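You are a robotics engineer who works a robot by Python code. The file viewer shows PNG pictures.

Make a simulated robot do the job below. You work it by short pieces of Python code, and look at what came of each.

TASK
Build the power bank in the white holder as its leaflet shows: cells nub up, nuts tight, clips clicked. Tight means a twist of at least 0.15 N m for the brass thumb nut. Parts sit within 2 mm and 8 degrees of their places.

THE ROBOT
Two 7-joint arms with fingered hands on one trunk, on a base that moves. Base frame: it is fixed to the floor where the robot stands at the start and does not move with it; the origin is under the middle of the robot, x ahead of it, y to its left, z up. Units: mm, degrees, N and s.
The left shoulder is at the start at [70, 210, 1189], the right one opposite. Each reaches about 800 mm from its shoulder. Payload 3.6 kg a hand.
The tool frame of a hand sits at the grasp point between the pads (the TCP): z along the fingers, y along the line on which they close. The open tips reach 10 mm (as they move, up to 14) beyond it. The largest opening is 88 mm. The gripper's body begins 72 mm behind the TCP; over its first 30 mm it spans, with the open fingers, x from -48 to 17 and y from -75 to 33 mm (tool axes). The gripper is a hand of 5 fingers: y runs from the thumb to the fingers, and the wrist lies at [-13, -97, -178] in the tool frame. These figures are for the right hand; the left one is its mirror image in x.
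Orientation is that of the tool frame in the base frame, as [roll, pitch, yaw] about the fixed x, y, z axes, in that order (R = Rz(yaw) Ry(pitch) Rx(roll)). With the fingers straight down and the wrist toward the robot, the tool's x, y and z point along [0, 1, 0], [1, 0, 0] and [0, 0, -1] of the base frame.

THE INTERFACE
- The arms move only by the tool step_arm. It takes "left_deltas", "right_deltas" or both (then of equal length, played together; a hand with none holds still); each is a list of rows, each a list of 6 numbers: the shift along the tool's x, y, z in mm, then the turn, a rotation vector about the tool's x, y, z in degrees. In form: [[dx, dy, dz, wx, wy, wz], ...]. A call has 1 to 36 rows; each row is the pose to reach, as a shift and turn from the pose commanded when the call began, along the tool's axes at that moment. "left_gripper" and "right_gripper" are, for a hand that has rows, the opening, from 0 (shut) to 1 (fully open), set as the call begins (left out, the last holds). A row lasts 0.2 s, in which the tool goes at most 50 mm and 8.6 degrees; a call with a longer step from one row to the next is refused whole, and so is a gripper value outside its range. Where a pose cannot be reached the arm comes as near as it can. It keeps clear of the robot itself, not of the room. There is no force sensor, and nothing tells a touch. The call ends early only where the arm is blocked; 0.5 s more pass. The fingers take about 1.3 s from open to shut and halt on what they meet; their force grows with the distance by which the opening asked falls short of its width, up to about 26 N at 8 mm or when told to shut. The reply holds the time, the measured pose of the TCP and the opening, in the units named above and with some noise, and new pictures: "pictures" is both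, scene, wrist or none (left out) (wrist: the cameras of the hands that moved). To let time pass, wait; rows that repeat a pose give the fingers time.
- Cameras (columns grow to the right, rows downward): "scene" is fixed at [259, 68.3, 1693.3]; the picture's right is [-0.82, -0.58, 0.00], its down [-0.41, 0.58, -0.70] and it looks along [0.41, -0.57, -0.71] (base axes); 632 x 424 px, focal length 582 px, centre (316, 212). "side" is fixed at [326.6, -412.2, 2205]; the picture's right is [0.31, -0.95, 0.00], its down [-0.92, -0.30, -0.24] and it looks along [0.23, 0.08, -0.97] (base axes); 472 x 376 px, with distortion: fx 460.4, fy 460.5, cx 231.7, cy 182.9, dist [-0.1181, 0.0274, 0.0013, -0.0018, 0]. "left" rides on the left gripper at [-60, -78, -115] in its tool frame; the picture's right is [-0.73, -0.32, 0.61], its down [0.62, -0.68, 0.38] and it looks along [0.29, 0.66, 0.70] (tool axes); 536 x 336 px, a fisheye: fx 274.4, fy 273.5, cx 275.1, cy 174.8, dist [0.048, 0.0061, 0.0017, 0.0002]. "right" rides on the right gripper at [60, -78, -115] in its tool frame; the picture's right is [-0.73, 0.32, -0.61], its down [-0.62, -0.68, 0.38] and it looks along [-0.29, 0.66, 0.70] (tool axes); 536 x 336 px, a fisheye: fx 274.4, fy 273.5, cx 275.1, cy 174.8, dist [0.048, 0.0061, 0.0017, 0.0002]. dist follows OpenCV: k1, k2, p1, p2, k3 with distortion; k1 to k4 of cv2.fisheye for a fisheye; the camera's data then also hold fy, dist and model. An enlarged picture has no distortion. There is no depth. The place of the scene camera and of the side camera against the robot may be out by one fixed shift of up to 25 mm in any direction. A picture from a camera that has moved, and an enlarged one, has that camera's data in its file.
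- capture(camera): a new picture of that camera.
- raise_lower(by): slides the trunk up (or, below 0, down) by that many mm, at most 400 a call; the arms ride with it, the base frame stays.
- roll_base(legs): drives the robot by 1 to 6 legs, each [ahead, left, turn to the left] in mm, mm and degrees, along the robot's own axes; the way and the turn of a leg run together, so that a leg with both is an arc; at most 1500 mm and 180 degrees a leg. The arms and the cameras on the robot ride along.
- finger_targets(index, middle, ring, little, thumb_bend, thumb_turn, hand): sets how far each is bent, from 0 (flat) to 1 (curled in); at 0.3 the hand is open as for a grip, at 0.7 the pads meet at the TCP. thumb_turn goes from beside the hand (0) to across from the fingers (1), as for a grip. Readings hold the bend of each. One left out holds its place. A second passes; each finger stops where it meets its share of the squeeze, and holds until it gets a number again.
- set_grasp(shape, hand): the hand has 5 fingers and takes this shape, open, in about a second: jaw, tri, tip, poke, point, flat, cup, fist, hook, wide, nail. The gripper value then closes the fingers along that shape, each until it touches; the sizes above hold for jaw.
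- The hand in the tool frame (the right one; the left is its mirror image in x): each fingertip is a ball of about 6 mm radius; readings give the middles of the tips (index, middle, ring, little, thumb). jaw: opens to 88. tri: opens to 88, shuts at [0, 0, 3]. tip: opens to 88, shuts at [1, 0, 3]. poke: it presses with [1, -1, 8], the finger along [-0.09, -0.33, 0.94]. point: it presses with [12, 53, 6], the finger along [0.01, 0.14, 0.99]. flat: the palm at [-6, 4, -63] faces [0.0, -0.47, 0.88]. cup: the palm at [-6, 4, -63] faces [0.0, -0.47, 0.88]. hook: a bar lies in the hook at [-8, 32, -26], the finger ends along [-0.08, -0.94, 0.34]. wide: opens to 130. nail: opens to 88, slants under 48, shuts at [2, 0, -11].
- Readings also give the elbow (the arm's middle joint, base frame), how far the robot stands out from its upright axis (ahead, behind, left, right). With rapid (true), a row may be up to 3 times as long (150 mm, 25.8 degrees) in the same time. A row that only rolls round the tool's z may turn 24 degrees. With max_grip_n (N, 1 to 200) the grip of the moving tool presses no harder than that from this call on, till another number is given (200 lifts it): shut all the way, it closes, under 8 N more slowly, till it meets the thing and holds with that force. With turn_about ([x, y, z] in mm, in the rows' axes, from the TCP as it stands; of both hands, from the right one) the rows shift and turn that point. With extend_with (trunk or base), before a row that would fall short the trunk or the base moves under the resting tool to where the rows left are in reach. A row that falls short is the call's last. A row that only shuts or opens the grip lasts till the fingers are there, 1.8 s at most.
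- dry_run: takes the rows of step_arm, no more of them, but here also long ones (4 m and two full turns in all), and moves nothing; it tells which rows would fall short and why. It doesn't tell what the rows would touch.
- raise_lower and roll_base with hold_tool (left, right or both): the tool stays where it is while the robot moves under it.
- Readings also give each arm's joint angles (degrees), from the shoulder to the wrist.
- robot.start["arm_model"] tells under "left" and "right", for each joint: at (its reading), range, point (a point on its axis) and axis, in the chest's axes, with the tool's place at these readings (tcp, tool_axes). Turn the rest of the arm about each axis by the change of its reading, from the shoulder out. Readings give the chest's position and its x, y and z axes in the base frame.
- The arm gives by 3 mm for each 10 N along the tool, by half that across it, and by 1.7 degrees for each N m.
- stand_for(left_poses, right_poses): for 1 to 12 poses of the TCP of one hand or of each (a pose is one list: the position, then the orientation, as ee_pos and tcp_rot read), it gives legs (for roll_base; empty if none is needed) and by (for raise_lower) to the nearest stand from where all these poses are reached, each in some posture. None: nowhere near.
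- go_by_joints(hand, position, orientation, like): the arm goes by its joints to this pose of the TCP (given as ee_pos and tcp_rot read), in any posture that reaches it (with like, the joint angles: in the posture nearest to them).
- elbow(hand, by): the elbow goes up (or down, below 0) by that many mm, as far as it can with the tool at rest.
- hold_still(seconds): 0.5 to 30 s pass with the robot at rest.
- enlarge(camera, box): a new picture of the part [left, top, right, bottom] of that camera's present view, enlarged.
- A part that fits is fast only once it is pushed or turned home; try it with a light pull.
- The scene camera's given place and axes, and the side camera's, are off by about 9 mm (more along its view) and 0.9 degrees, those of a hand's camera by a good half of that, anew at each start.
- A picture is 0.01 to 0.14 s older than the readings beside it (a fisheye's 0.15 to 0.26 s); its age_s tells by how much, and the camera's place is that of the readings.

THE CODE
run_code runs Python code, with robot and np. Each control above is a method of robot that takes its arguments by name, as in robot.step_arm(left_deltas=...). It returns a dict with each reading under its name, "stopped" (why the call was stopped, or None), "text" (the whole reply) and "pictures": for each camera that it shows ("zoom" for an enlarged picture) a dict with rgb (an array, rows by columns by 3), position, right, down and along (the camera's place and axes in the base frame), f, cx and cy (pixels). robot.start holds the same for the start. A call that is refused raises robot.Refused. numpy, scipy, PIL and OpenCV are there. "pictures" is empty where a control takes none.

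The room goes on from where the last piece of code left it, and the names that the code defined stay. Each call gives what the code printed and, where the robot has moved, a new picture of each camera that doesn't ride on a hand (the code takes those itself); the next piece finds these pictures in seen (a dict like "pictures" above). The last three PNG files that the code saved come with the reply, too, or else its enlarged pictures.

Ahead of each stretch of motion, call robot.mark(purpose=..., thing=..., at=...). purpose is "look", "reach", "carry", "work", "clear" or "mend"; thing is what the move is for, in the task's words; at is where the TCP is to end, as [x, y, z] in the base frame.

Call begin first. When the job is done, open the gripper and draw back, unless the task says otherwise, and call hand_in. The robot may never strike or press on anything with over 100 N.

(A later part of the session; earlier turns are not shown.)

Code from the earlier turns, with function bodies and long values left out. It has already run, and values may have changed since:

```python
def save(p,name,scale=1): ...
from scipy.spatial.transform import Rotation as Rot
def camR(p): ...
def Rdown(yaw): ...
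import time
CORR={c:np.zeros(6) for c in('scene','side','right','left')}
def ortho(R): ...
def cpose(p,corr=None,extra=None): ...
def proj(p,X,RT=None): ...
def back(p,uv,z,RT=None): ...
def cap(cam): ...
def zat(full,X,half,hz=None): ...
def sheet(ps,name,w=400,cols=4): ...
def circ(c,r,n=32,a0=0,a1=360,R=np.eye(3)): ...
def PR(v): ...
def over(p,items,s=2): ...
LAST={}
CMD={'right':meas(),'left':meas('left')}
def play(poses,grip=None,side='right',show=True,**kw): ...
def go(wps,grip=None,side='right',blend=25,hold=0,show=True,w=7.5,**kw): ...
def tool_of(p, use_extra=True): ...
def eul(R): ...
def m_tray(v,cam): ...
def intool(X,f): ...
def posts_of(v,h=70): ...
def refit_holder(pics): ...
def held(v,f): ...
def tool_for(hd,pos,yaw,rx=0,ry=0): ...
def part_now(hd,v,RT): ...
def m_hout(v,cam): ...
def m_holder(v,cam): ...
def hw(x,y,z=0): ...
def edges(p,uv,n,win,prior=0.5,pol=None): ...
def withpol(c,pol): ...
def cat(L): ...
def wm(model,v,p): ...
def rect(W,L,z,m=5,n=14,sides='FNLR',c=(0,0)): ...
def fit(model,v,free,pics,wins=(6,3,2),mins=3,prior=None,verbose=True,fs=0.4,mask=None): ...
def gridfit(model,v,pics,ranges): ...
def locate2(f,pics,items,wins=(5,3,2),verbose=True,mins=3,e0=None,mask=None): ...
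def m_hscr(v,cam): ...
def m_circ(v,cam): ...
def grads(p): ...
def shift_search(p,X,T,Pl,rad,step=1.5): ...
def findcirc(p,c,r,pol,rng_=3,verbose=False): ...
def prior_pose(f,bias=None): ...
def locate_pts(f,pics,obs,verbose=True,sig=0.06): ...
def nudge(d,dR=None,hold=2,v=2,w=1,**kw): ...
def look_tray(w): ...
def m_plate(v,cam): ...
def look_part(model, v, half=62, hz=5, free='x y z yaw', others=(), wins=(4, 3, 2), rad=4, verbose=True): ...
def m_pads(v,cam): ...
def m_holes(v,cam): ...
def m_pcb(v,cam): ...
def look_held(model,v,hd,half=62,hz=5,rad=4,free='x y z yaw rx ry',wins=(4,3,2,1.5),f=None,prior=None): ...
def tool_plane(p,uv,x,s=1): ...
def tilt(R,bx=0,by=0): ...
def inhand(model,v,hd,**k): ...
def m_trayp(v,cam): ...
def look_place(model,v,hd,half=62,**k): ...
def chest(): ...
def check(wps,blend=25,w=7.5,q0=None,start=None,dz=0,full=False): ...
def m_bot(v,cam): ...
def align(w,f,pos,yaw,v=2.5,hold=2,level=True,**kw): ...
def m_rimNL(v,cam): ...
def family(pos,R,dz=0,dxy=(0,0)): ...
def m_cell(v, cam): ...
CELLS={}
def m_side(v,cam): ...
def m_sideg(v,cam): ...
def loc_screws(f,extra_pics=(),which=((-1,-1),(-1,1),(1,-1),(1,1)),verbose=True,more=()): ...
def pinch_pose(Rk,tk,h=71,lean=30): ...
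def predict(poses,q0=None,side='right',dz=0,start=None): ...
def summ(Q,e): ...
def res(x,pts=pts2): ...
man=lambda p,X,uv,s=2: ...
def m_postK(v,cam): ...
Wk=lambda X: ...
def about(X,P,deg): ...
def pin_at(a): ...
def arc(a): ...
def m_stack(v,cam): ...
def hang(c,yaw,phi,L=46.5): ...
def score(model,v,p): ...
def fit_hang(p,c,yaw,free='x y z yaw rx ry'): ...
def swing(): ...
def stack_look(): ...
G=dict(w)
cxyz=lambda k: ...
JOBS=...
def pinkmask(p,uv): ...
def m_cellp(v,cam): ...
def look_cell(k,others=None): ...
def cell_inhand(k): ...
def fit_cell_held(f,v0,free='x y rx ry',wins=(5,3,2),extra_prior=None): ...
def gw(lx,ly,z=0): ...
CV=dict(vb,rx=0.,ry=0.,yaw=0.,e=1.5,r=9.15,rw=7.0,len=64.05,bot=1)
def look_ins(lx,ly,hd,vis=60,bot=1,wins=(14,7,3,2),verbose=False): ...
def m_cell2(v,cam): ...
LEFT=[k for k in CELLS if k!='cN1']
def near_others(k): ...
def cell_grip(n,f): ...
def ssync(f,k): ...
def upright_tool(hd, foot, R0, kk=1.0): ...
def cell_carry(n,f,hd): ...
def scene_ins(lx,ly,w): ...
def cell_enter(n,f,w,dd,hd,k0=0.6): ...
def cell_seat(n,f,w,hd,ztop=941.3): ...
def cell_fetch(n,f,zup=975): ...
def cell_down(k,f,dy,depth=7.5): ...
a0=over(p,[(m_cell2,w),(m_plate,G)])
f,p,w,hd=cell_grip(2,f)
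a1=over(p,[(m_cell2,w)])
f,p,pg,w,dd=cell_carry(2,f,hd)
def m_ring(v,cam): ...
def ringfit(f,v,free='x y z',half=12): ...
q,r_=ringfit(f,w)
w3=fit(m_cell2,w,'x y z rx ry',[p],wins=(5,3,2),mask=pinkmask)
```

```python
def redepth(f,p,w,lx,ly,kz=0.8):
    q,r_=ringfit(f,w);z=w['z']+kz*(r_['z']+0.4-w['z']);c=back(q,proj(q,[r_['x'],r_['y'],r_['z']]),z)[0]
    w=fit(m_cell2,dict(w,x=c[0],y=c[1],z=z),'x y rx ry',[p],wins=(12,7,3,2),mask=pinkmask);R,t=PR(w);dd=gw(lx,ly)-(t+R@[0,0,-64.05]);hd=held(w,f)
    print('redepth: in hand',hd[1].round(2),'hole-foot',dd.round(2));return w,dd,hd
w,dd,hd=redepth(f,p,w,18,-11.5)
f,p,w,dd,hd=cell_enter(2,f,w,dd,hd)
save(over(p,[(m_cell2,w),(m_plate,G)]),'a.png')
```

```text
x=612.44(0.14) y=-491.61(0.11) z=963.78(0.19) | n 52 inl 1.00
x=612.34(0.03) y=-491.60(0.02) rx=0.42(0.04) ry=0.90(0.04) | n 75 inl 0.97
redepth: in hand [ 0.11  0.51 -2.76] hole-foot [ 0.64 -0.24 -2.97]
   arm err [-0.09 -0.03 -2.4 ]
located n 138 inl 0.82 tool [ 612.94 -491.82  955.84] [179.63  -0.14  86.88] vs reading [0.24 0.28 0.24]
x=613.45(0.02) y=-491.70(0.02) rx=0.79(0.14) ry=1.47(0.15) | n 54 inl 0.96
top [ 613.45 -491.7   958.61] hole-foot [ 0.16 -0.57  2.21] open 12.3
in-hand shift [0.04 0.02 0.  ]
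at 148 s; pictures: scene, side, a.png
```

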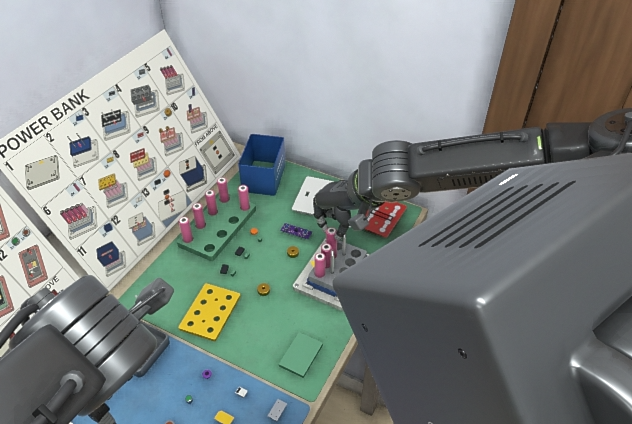

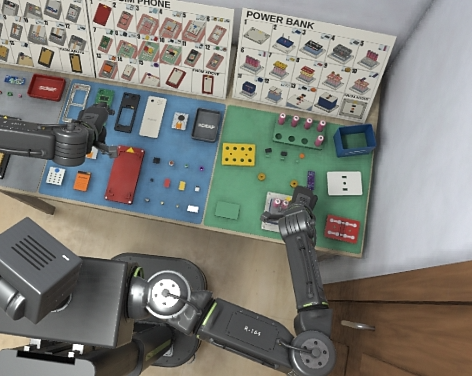

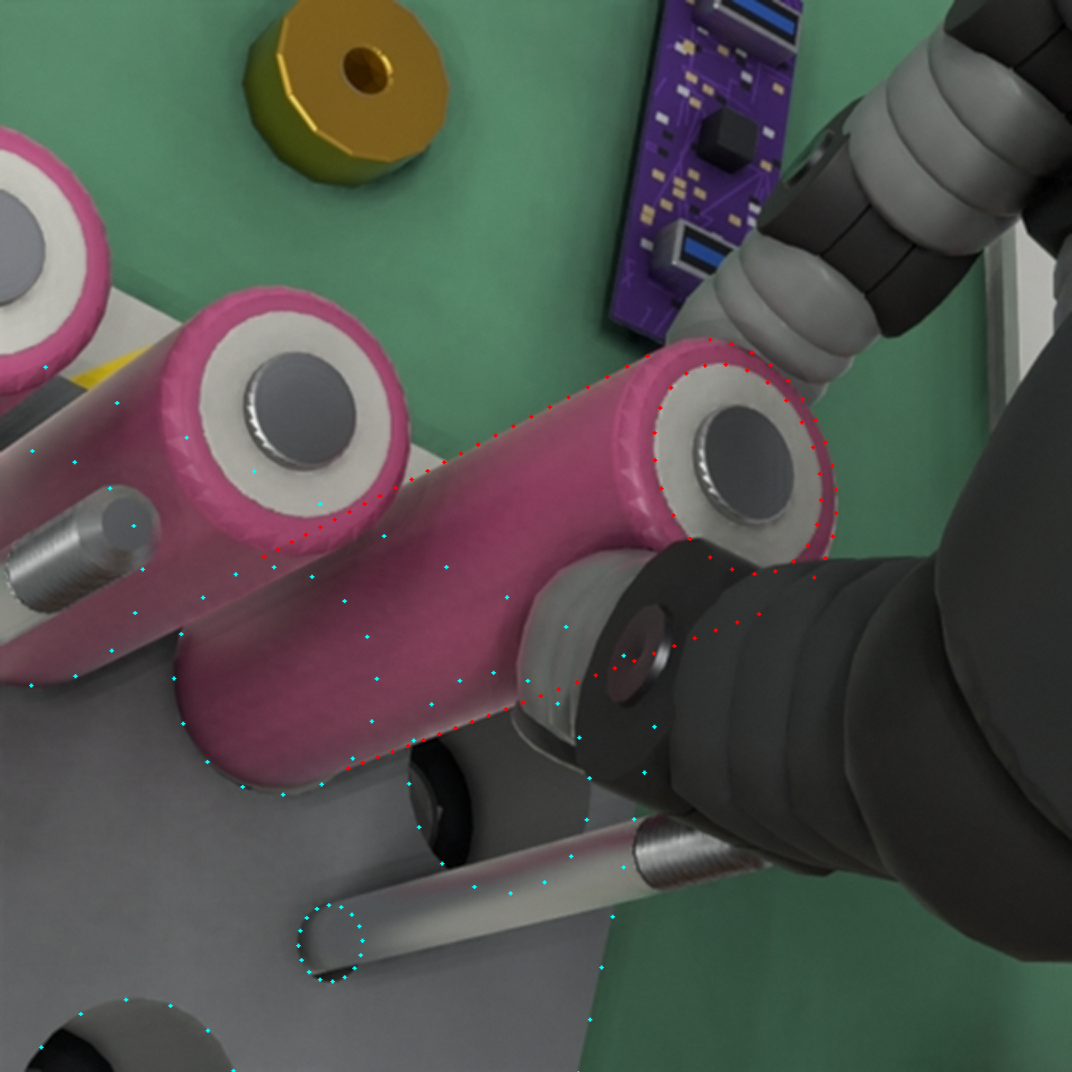

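```python
f,p,w=cell_seat(2,f,w,hd);a0=over(p,[(m_cell2,w),(m_plate,G)])
def cell_grip(n,f):
    k,lx,ly,dy=JOBS[n];cell_down(k,f,dy)
    f,ps=look_cell(k,near_others(k));q,r_=ringfit(f,dict(CV,**{a:CELLS[k][a] for a in 'xyz'}));ct=0.3*intool(cxyz(k),f)[0]+0.7*intool([r_['x'],r_['y'],r_['z']],f)[0];print('   cell in tool (ring)',ct.round(2))
    if abs(ct[0]-0.6)>1.7 or abs(ct[1])>2.5:
        ssync(f,1);nudge(CMD['right'][0]@np.r_[ct[0]-0.6,ct[1]+0.3,0]*0.8,hold=1,show=False);f,ps=look_cell(k,near_others(k))
    play([CMD['right']],grip=0.0,max_grip_n=9,show=False)
    time.sleep(0.3);f2=cap('right');prior_pose(f2);Rc,tc=cpose(f);R2=ortho(camR(f2))
    f2['extra']=np.r_[Rot.from_matrix(R2.T@Rc).as_rotvec(),R2.T@(tc-np.array(f2['position']))]-CORR['right']
    c=cxyz(k);p=zat(f2,c-[0,0,25],20,36);p['extra']=f2['extra']
    w=fit(m_cell2,dict(CV,x=c[0],y=c[1],z=c[2],bot=0,vis=48),'x y rx ry',[p],wins=(24,14,7,3,2),mask=pinkmask,prior={'rx':0.5,'ry':0.5})
    q,r_=ringfit(f2,w);z=w['z']+0.7*(r_['z']+0.4-w['z']);c2=back(q,proj(q,[r_['x'],r_['y'],r_['z']]),z)[0];w2=dict(w,x=c2[0],y=c2[1],z=z);hd=held(w2,f2)
    # shift the camera so that the cell is back at its known height
    f2['extra']=f2['extra'].copy();f2['extra'][3:]+=ortho(camR(f2)).T@(np.array([w['x'],w['y'],w['z']])-c2);p['extra']=f2['extra']
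    print('in hand',hd[1].round(2),'open',LAST['right_opening'],LAST['right_fingertips'][0],LAST['right_fingertips'][4]);LEFT.remove(k)
    return f2,p,w,hd
f,ps=cell_fetch(3,f)
f,p,w,hd=cell_grip(3,f);a1=over(p,[(m_cell2,w)]);assert 8<LAST['right_opening']<18
f,p,pg,w,dd=cell_carry(3,f,hd);w,dd,hd=redepth(f,p,w,*JOBS[3][1:3],kz=0.5)
sheet([a0,a1,over(p,[(m_cell2,w),(m_plate,G)])],'a.png',w=620,cols=3);save(over(pg,[(m_plate,G)]),'b.png')
```

```text
arm err [0.46 0.11 0.97]
located n 128 inl 0.90 tool [ 611.49 -491.88  938.3 ] [179.53  -0.15  86.93] vs reading [ 0.69 -0.08 -0.5 ]
x=612.04(0.03) y=-491.80(0.02) rx=1.15(0.15) ry=0.79(0.17) | n 44 inl 0.93
top [ 612.04 -491.8   941.07] hole-foot [ 0.81 -0.86 19.76] open 12.3
in-hand shift [0.01 0.07 0.  ]
   arm err [ 0.03 -0.39 -0.23]
rows 12 min|q6| 38 max step 15 margin 19 err 0.0 end q [ 80.  72. -97.  62. 110. -38. -25.] elbow [ 458. -532. 1199.]
located n 195 inl 0.99 tool [ 828.3  -512.47  940.89] [-179.84   -0.16  106.92] vs reading [ 0.2   0.83 -1.11]
cell in tool [[-1.33  0.09 14.4 ]]
   arm err [0.38 1.72 0.49]
located n 199 inl 0.97 tool [ 830.33 -514.24  923.37] [-179.95   -0.01  106.94] vs reading [ 1.63 -0.64  0.07]
cell in tool [[ 1.   -1.38 -3.12]]
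x=829.13(0.12) y=-513.78(0.04) z=926.01(0.14) | n 64 inl 1.00
   cell in tool (ring) [ 0.85 -1.13 -2.78]
x=830.89(0.02) y=-514.44(0.02) rx=-0.28(0.07) ry=0.17(0.18) | n 71 inl 0.79
x=830.30(0.12) y=-514.22(0.04) z=927.23(0.15) | n 64 inl 1.00
in hand [ 0.05 -0.07 -3.92] open 12.5 [-0.7, 10.8, 3.4] [0.0, -14.0, 2.2]
   arm err [ 1.76 -0.2   0.08]
rows 14 min|q6| 34 max step 11 margin 31 err 0.0 end q [  80.  113. -100.  113.   91.  -34.   -8.] elbow [ 253. -586. 1236.]
located n 141 inl 0.89 tool [ 615.12 -515.57  960.32] [179.7   -0.03 107.04] vs reading [ 0.32  0.83 -0.18]
x=615.12(0.02) y=-515.47(0.02) rx=-0.26(0.04) ry=1.11(0.04) | n 80 inl 1.00
top [ 615.12 -515.47  964.24] hole-foot [ 0.89  1.57 -3.4 ] open 12.0
   arm err [-0.9  -0.41 -0.51]
x=614.86(0.12) y=-515.37(0.04) z=964.57(0.14) | n 64 inl 1.00
x=614.80(0.02) y=-515.37(0.02) rx=-0.29(0.04) ry=0.97(0.04) | n 80 inl 0.96
redepth: in hand [ 0.28 -0.23 -4.28] hole-foot [ 1.05  1.5  -3.76]
at 160 s; pictures: scene, side, a.png, b.png
```

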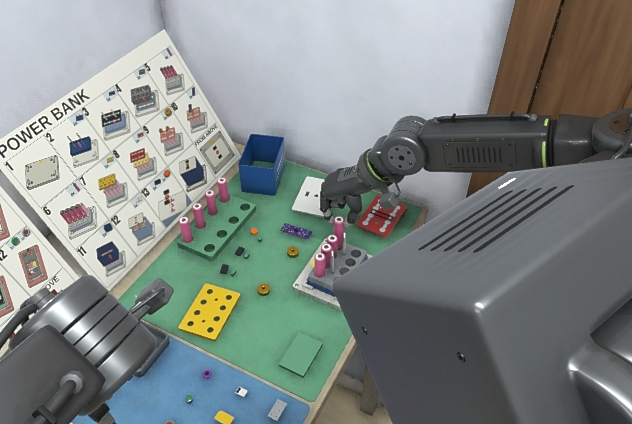

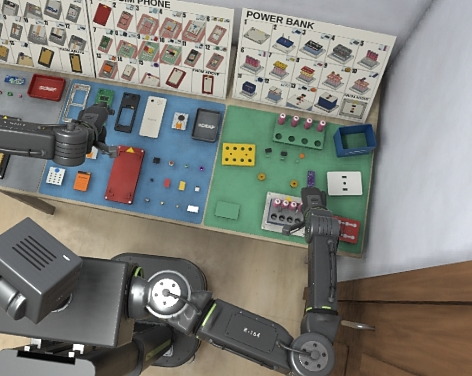

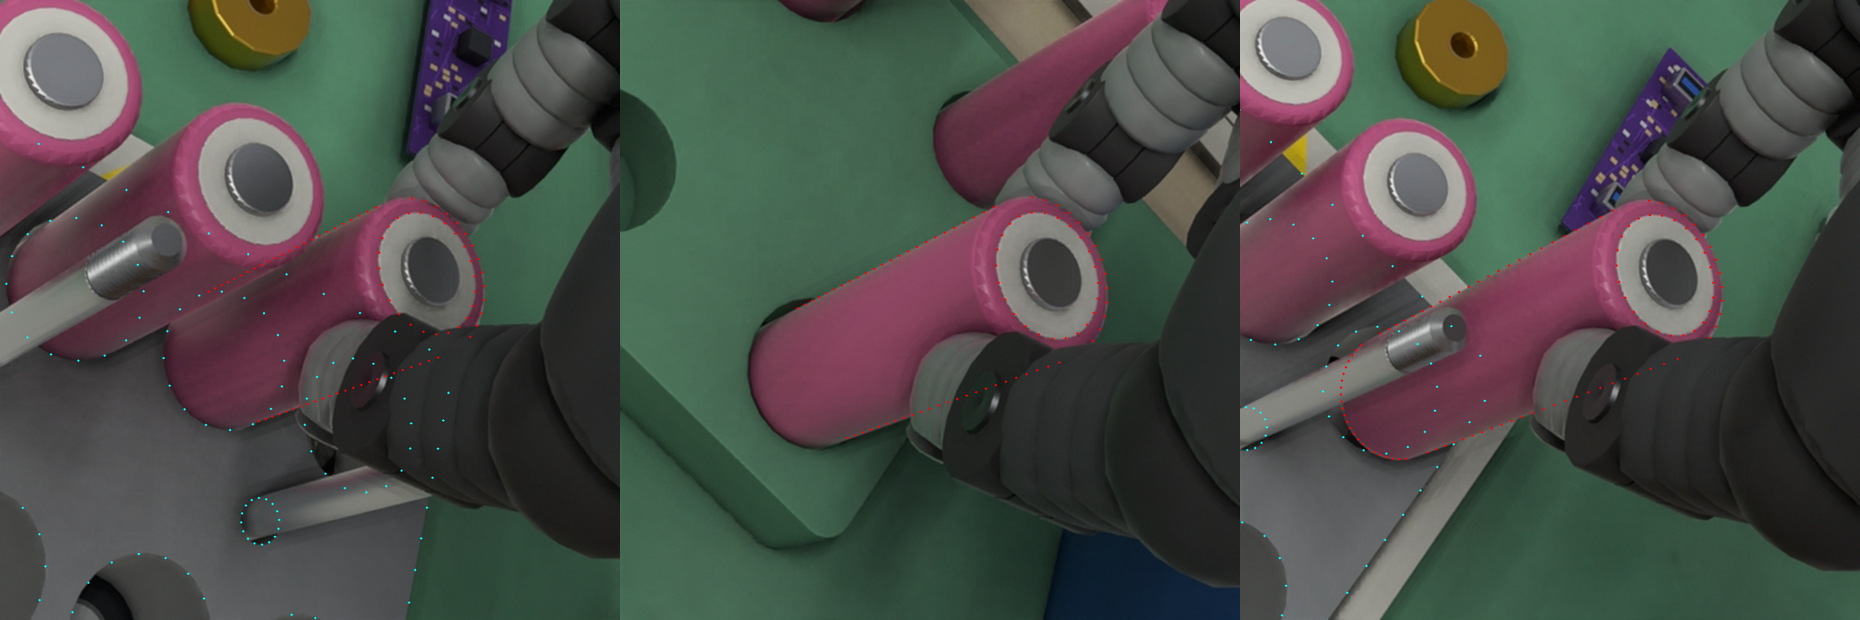

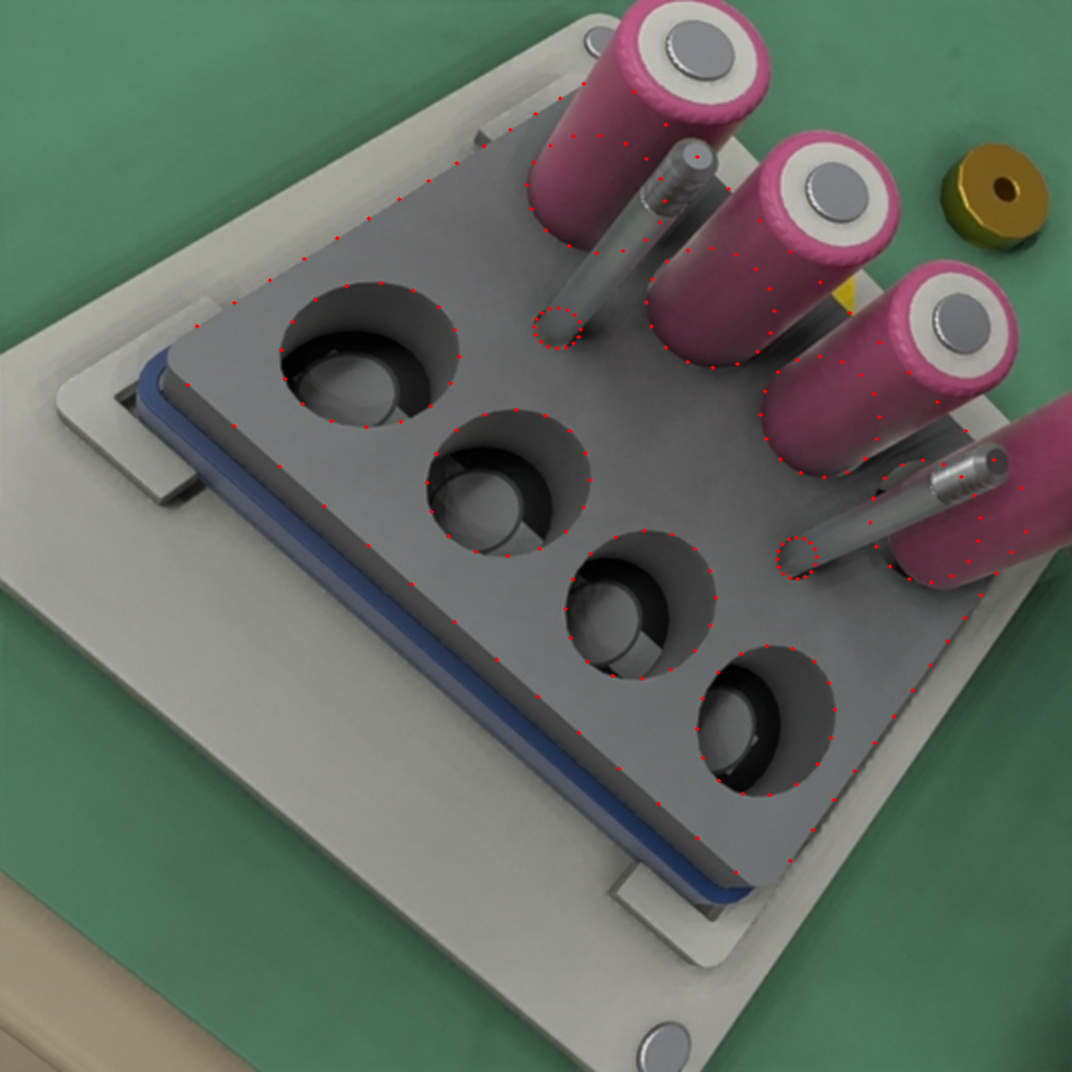

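```python
f,p,w,dd,hd=cell_enter(3,f,w,dd,hd);a0=over(p,[(m_cell2,w),(m_plate,G)])
def entered(f,w,dd,hd): return np.abs(held(w,f)[1]-hd[1]).max()<0.7 and dd[2]>1.8
assert entered(f,w,dd,hd)
f,p,w=cell_seat(3,f,w,hd)
f,ps=cell_fetch(4,f)
f,p,w,hd=cell_grip(4,f);a1=over(p,[(m_cell2,w)]);assert 8<LAST['right_opening']<18
sheet([a0,a1],'a.png',w=620,cols=2)
```

```text
arm err [-0.9  -0.41 -0.51]
located n 137 inl 0.85 tool [ 615.74 -514.32  957.57] [179.81  -0.07 107.01] vs reading [0.04 0.18 0.97]
x=615.42(0.02) y=-514.06(0.02) rx=-0.26(0.03) ry=1.06(0.04) | n 79 inl 0.95
top [ 615.42 -514.06  961.85] hole-foot [ 0.54  0.16 -1.02] open 12.0
   arm err [-0.44 -0.25 -0.59]
located n 136 inl 0.83 tool [ 615.47 -513.76  954.39] [179.82  -0.03 107.04] vs reading [ 0.77  0.84 -0.11]
x=615.17(0.02) y=-513.55(0.02) rx=-0.35(0.09) ry=0.94(0.19) | n 59 inl 0.97
top [ 615.17 -513.55  958.67] hole-foot [ 0.65 -0.26  2.17] open 12.0
in-hand shift [-0.05  0.01  0.  ]
   arm err [-0.81  0.4   1.03]
located n 136 inl 0.90 tool [ 615.59 -514.16  938.21] [179.75   0.   107.11] vs reading [-0.31  0.04  2.11]
x=615.24(0.02) y=-513.87(0.02) rx=-0.56(0.10) ry=0.76(0.19) | n 47 inl 0.96
top [ 615.24 -513.87  942.49] hole-foot [ 0.37  0.3  18.35] open 11.9
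in-hand shift [ 0.03 -0.01 -0.  ]
   arm err [0.52 0.26 1.19]
rows 14 min|q6| 31 max step 8 margin 31 err 0.0 end q [ 81.  62. -96.  70.  88. -38.   4.] elbow [ 497. -497. 1191.]
located n 48 inl 0.94 tool [ 859.57 -388.96  939.2 ] [179.81  -0.04 107.09] vs reading [0.37 1.04 1.3 ]
cell in tool [[-0.28  2.23 12.88]]
   arm err [-1.45  0.09 -1.2 ]
located n 51 inl 0.98 tool [ 863.21 -389.65  920.74] [179.7    0.09 107.09] vs reading [0.21 0.65 0.04]
cell in tool [[ 1.45 -0.98 -5.59]]
x=862.21(0.12) y=-388.66(0.04) z=925.84(0.14) | n 64 inl 1.00
   cell in tool (ring) [ 1.3  -0.74 -5.25]
x=865.68(0.02) y=-387.98(0.02) rx=-1.32(0.06) ry=1.87(0.19) | n 65 inl 0.97
x=865.75(0.13) y=-388.00(0.04) z=926.31(0.14) | n 64 inl 1.00
in hand [ 0.98  2.72 -5.84] open 15.6 [0.3, 13.9, 3.0] [0.9, -11.6, 2.6]
at 172 s; pictures: scene, side, a.png
```

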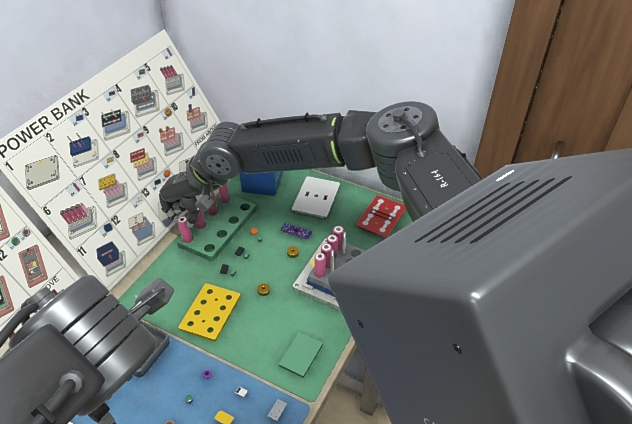

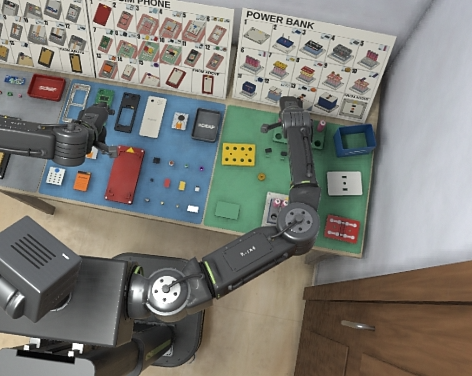

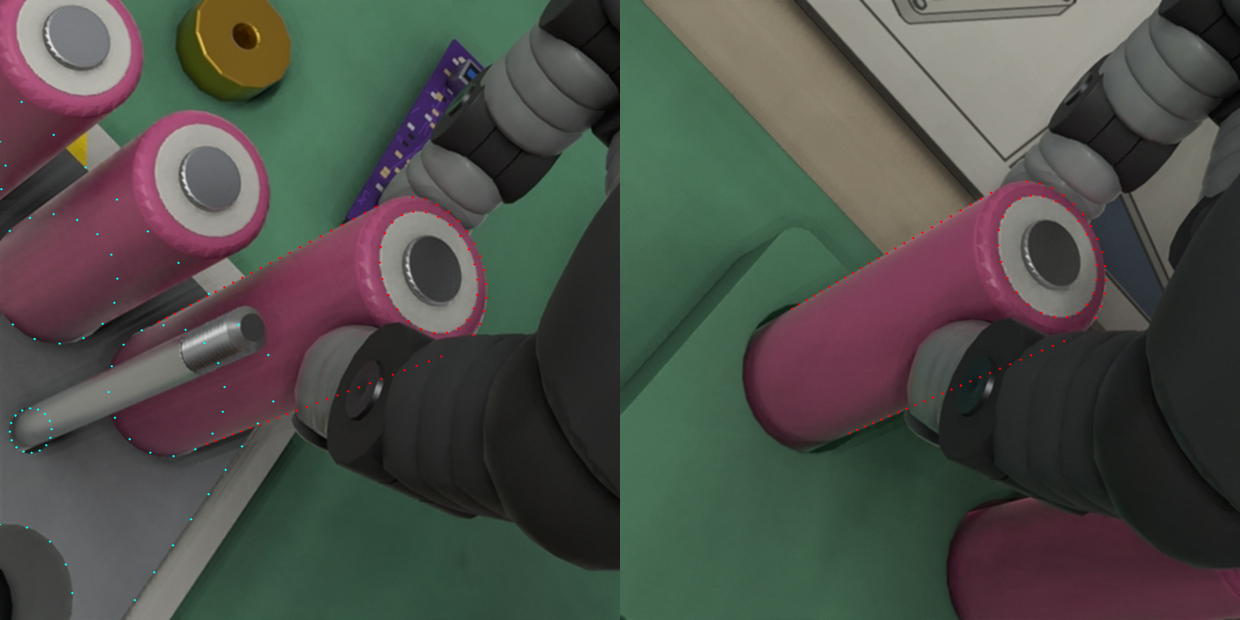

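```python
def cell_enter(n,f,w,dd,hd,k0=0.6):
    k,lx,ly,dy=JOBS[n]
    for it in range(3):
        tl=np.hypot(w['rx'],w['ry'])
        if np.hypot(*dd[:2])<(0.7 if it==0 else 1.0) and (tl<1.7 or it>0): break
        Rv,t_=tool_of(f);ssync(f,k0 if it==0 else 0.8);hd=held(w,f);R0,t0=CMD['right']
        P,Rn=upright_tool(hd,gw(lx,ly,1.7),Rv,0.8 if tl>1.2 else 0);robot.mark(purpose='carry',thing='cell %d'%(n+1),at=list(map(float,P)))
        go([(P,Rn@Rv.T@R0,3)],hold=2,w=1.5,show=False);f,p,pg,w,dd=look_ins(lx,ly,hd,wins=(7,3,2))
    t_=tool_of(f)[1];ssync(f,0.8);hd=held(w,f);R0,t0=CMD['right'];P=t_+np.r_[dd[:2],0];dz=-dd[2]+3.4
    robot.mark(purpose='carry',thing='cell %d'%(n+1),at=list(map(float,P-[0,0,dz])))
    zs=[0,0.2]+list(np.linspace(0,dz,int(np.ceil(dz/1.3))+1)[1:])+[dz]
    play([(R0,P-[0,0,z]) for z in zs],show=False)
    f,p,pg,w2,dd=look_ins(lx,ly,hd,vis=55,bot=0,wins=(7,3,2));h2=held(w2,f);print('in-hand shift',(h2[1]-hd[1]).round(2))
    return f,p,w2,dd,hd
f,p,pg,w,dd=cell_carry(4,f,hd);w,dd,hd=redepth(f,p,w,*JOBS[4][1:3],kz=0.5)
save(over(p,[(m_cell2,w),(m_plate,G)]),'a.png');save(over(pg,[(m_plate,G)]),'b.png')
```

```text
arm err [ 1.08 -0.58 -1.85]
rows 20 min|q6| 35 max step 9 margin 11 err 0.0 end q [  88.  120. -109.  130.   70.  -36.   11.] elbow [ 213. -580. 1222.]
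located n 109 inl 0.85 tool [ 569.47 -450.84  960.63] [179.27  -0.34 106.83] vs reading [0.27 0.86 0.83]
x=571.88(0.02) y=-449.76(0.02) rx=-1.28(0.03) ry=1.82(0.03) | n 86 inl 0.93
top [ 571.88 -449.76  966.51] hole-foot [ 0.79  1.08 -5.7 ] open 16.2
   arm err [-1.17  0.49  1.79]
x=571.90(0.13) y=-449.71(0.04) z=966.51(0.14) | n 64 inl 1.00
x=571.70(0.02) y=-449.71(0.02) rx=-1.29(0.03) ry=1.74(0.03) | n 86 inl 0.93
redepth: in hand [ 0.48  2.54 -6.05] hole-foot [ 0.88  1.04 -5.9 ]
at 177 s; pictures: scene, side, a.png, b.png
```

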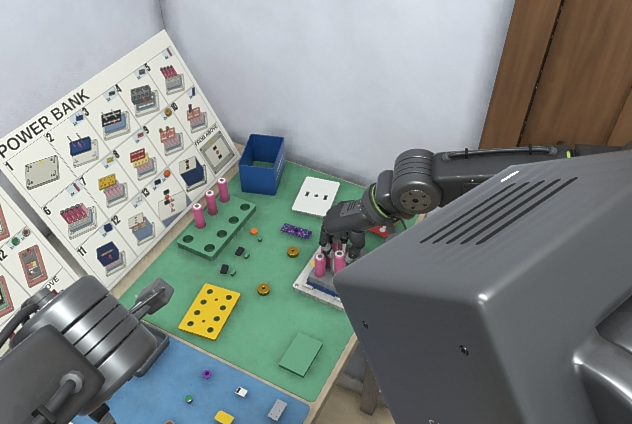

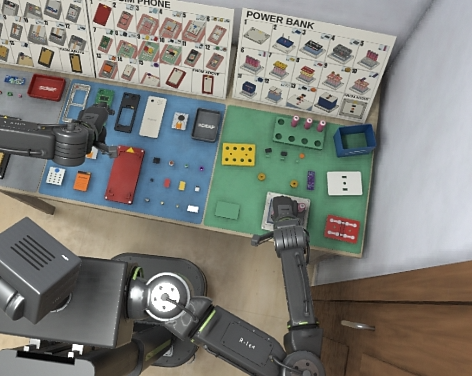

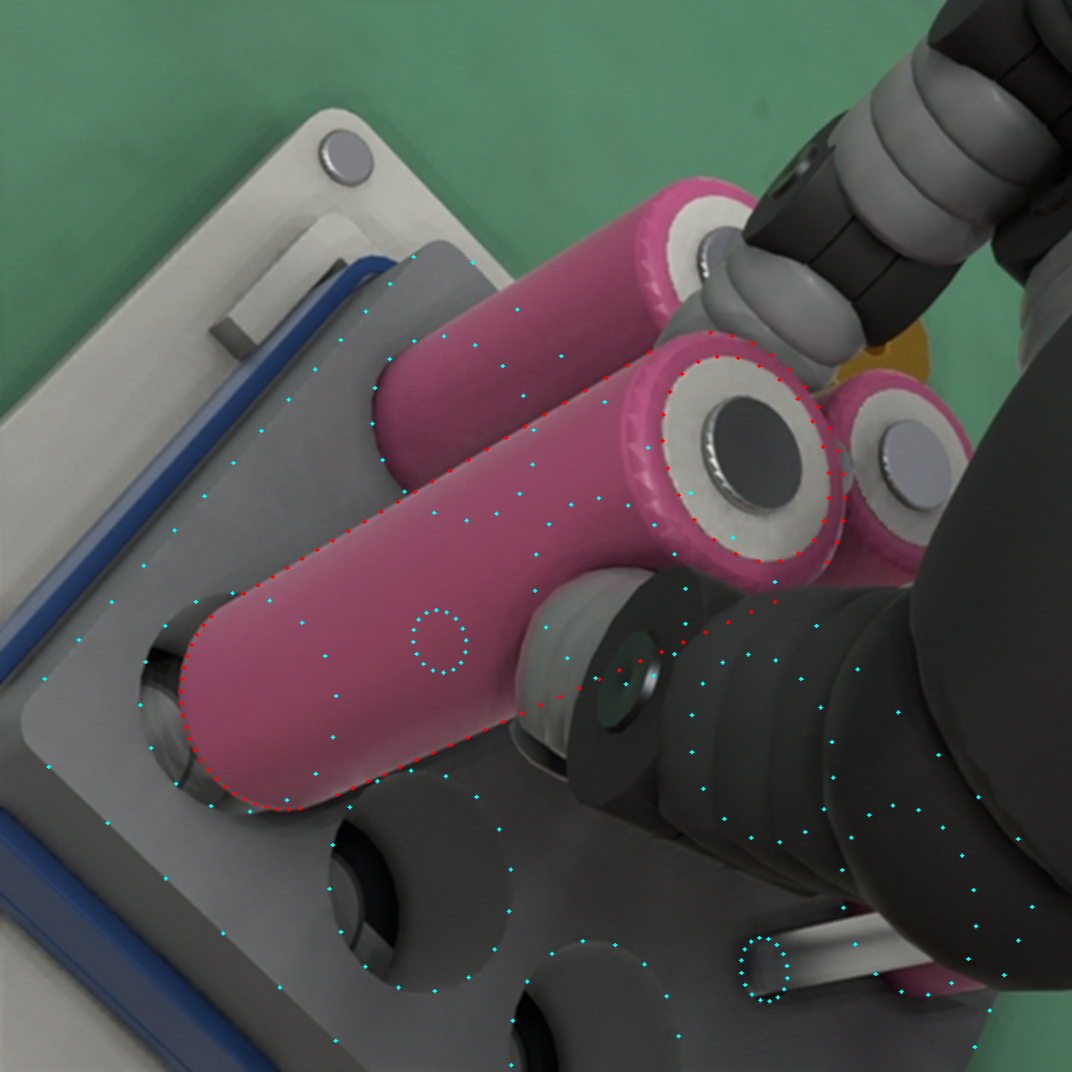

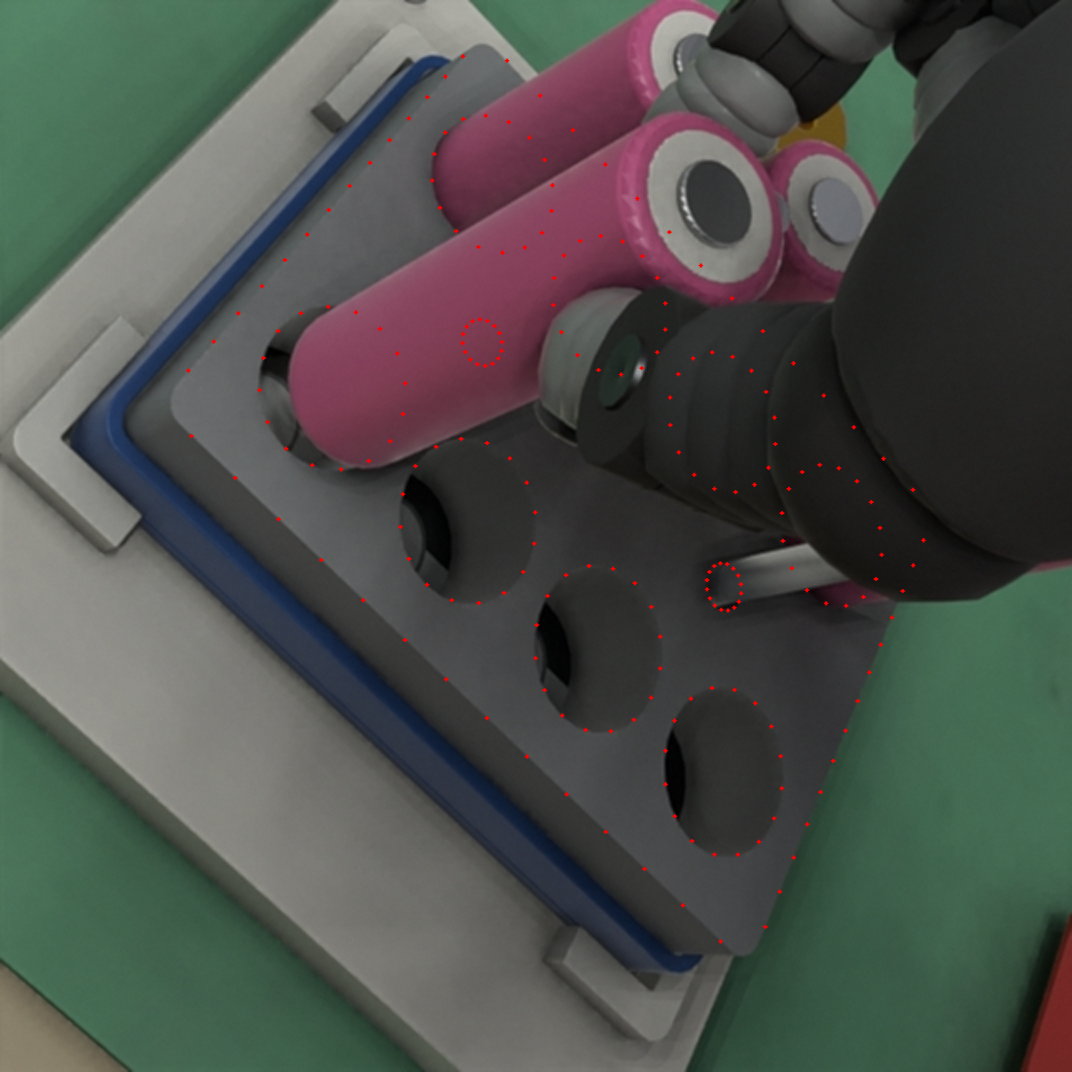

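```python
f,p,w,dd,hd=cell_enter(4,f,w,dd,hd);a0=over(p,[(m_cell2,w),(m_plate,G)])
assert entered(f,w,dd,hd)
f,p,w=cell_seat(4,f,w,hd,ztop=940.3-hd[1][2])
fs=cap('scene');ps=zat(fs,gw(0,30,50),35,30)
save(over(p,[(m_cell2,w),(m_plate,G)]),'a.png');save(ps,'b.png',1.6)
```

```text
arm err [-1.17  0.49  1.79]
located n 108 inl 0.85 tool [ 569.11 -450.28  957.19] [177.49  -1.16 106.89] vs reading [0.31 1.12 0.29]
x=571.15(0.02) y=-449.21(0.02) rx=-0.01(0.03) ry=0.19(0.03) | n 86 inl 0.94
top [ 571.15 -449.21  963.35] hole-foot [-0.31 -0.88 -2.5 ] open 16.2
   arm err [0.17 0.57 0.8 ]
located n 99 inl 0.85 tool [ 568.67 -451.63  951.68] [177.51  -1.13 106.85] vs reading [-1.33  0.97  0.38]
x=570.70(0.02) y=-450.58(0.02) rx=0.09(0.06) ry=0.36(0.17) | n 68 inl 0.84
top [ 570.7  -450.58  957.84] hole-foot [0.34 0.38 3.01] open 15.3
in-hand shift [-0.02 -0.02 -0.  ]
   arm err [-0.13 -0.47  0.39]
located n 94 inl 0.80 tool [ 568.31 -451.2   941.14] [177.44  -1.21 107.03] vs reading [ 0.61  0.3  -0.56]
x=569.13(0.02) y=-449.96(0.02) rx=0.34(0.07) ry=-0.59(0.20) | n 58 inl 0.84
top [ 569.13 -449.96  947.3 ] hole-foot [ 0.84 -0.52 13.54] open 15.3
in-hand shift [ 0.51 -1.11 -0.04]
at 180 s; pictures: scene, side, a.png, b.png
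```

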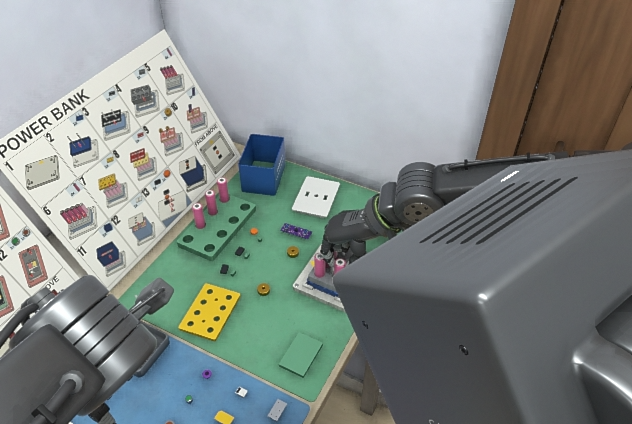

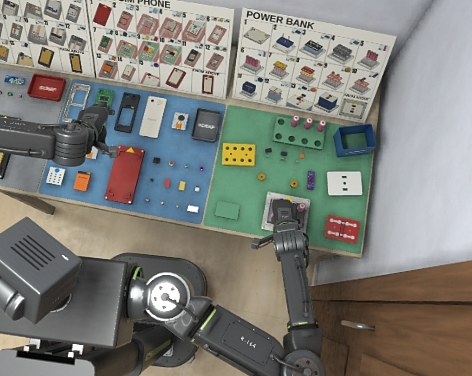

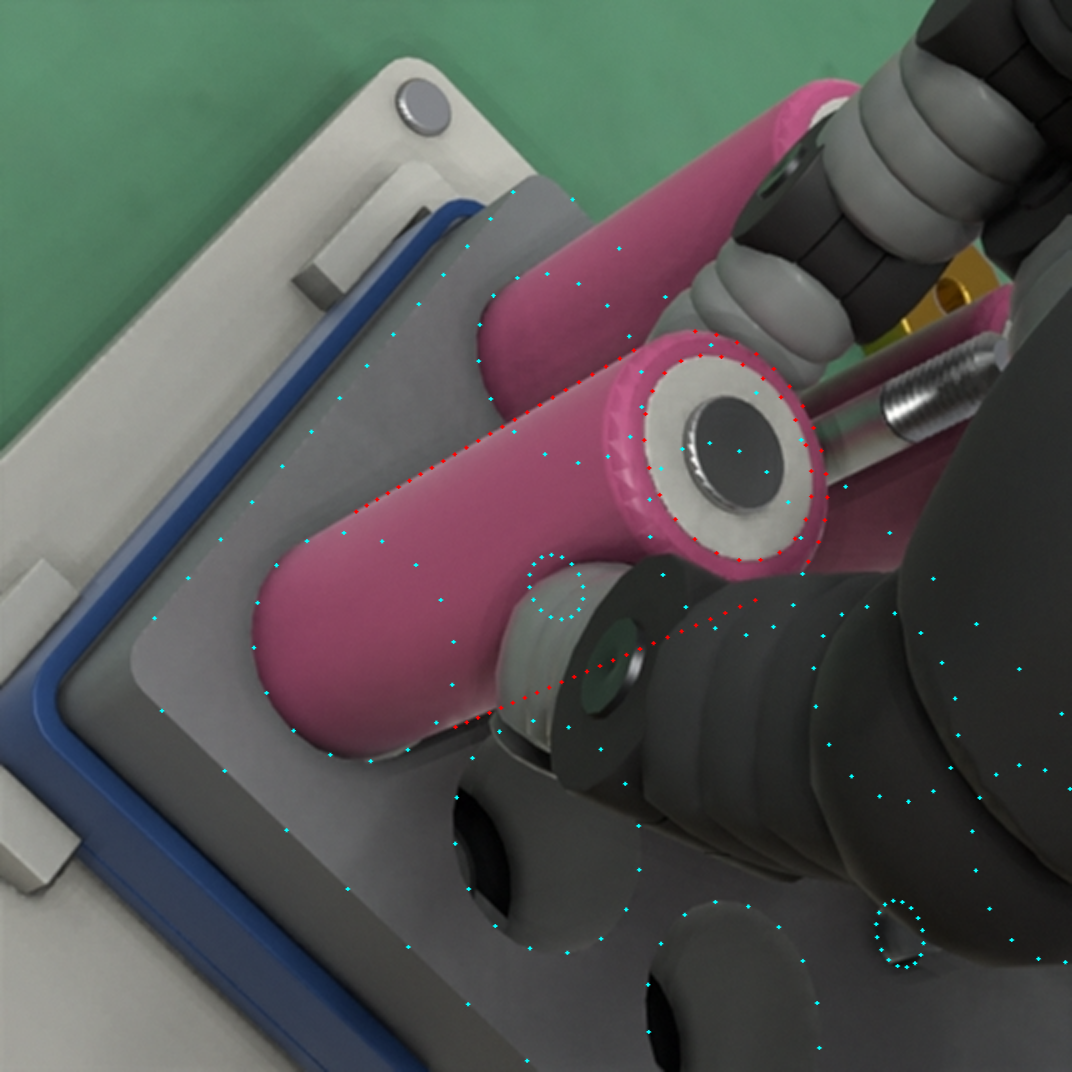

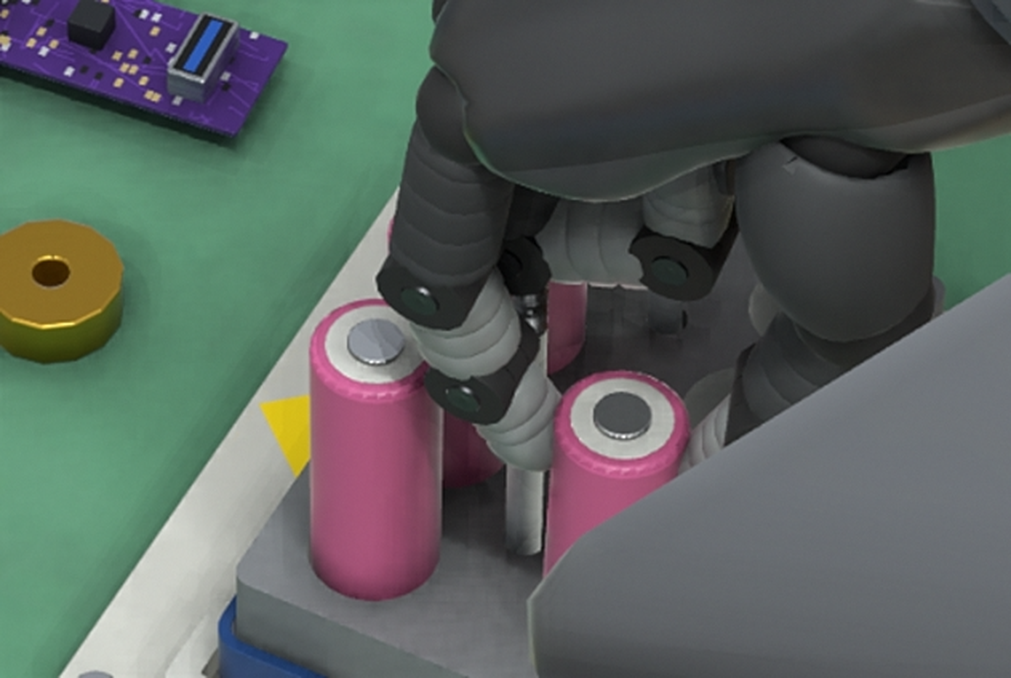

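```python
def cell_release(n,f,gp=0.27,zup=975):
    t0=tool_of(f)[1];ssync(f,0.6)
    robot.mark(purpose='clear',thing='cell %d'%(n+1),at=[float(t0[0]),float(t0[1]),float(zup)])
    play([CMD['right']],grip=gp,show=False);return t0
def cell_fetch(n,f,zup=977):
    k,lx,ly,dy=JOBS[n];c=cxyz(k);R=Rdown(7+dy);t0=cell_release(n-1,f)
    P=np.r_[c[:2],940]-np.array([0.0,0.6,-0.4]);u=np.r_[(P-t0)[:2],0];u/=np.linalg.norm(u)
    wps=[(np.r_[t0[:2],max(965,t0[2]+12)],None,10),(np.r_[t0[:2],zup+3]+u*10,None,16),(np.r_[P[:2],zup-8]-u*22,R,38),(P,R,14)]
    Q=check(wps,blend=10);assert np.abs(Q[:,5]).min()>18
    robot.mark(purpose='reach',thing='cell %d'%(n+1),at=list(map(float,P)))
    go(wps,blend=10,hold=2,show=False)
    return look_cell(k,near_others(k))
def cell_down(k,f,dy,depth=6.8):
    ssync(f,0.3);R=Rdown(7+dy);P=cxyz(k)+[0,0,3.5-depth]-R@np.array([0.7,0.3,0]);R0,t0=CMD['right']
    robot.mark(purpose='reach',thing='cell',at=list(map(float,P)))
    go([(np.r_[P[:2],t0[2]-5],R,5),(P,R,8)],grip=0.32,blend=3,hold=1,show=False)
f,ps=cell_fetch(5,f)
fs=cap('scene');ps=zat(fs,gw(0,0,50),50,30);cs=lambda lx,ly,z=940.6:dict(CV,x=gw(lx,ly)[0],y=gw(lx,ly)[1],z=z,bot=0,vis=20)
a0=over(ps,[(m_ring,cs(lx,ly)) for _,lx,ly,_ in JOBS[:5]])
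f,p,w,hd=cell_grip(5,f);a1=over(p,[(m_cell2,w)]);assert 8<LAST['right_opening']<18
f,p,pg,w,dd=cell_carry(5,f,hd);w,dd,hd=redepth(f,p,w,*JOBS[5][1:3],kz=0.5)
save(a0,'a.png');sheet([a1,over(p,[(m_cell2,w),(m_plate,G)])],'b.png',w=800,cols=2)
```

```text
arm err [-0.29 -0.05  0.96]
rows 15 min|q6| 33 max step 9 margin 13 err 0.0 end q [  89.   62. -110.   70.   75.  -37.   36.] elbow [ 500. -498. 1214.]
located n 45 inl 1.00 tool [ 866.46 -428.5   940.9 ] [-179.81    0.17   87.16] vs reading [-0.94  1.   -0.3 ]
cell in tool [[ 0.23  0.3  14.55]]
   arm err [-0.26  0.43  0.5 ]
located n 47 inl 0.98 tool [ 867.19 -428.08  923.96] [-179.96    0.29   87.06] vs reading [ 0.19 -0.58  1.16]
cell in tool [[-0.28 -0.46 -2.38]]
x=867.46(0.10) y=-428.93(0.08) z=925.26(0.15) | n 64 inl 0.98
   cell in tool (ring) [-0.67  0.08 -1.62]
x=869.92(0.02) y=-428.78(0.02) rx=-0.13(0.11) ry=1.80(0.16) | n 72 inl 0.83
x=869.64(0.11) y=-428.57(0.09) z=926.79(0.16) | n 64 inl 1.00
in hand [-0.29  2.36 -2.98] open 16.9 [0.1, 14.0, 2.5] [0.1, -12.1, 2.3]
   arm err [1.19 0.63 0.32]
rows 20 min|q6| 36 max step 9 margin 8 err 0.0 end q [  99.  123. -115.  133.   52.  -49.   38.] elbow [ 201. -575. 1191.]
located n 70 inl 0.81 tool [ 572.66 -474.02  959.52] [178.98  -0.    86.92] vs reading [ 0.46 -0.12 -0.18]
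x=574.37(0.02) y=-474.84(0.02) rx=-0.36(0.03) ry=0.59(0.03) | n 84 inl 0.96
top [ 574.37 -474.84  962.53] hole-foot [-0.28  2.31 -1.69] open 16.2
   arm err [-0.55 -0.32 -2.21]
x=574.27(0.10) y=-474.78(0.09) z=962.72(0.14) | n 64 inl 1.00
x=574.14(0.02) y=-474.68(0.02) rx=-0.41(0.03) ry=0.48(0.03) | n 84 inl 0.93
redepth: in hand [-0.58  1.57 -3.28] hole-foot [-0.17  2.21 -1.98]
at 193 s; pictures: scene, side, a.png, b.png
```

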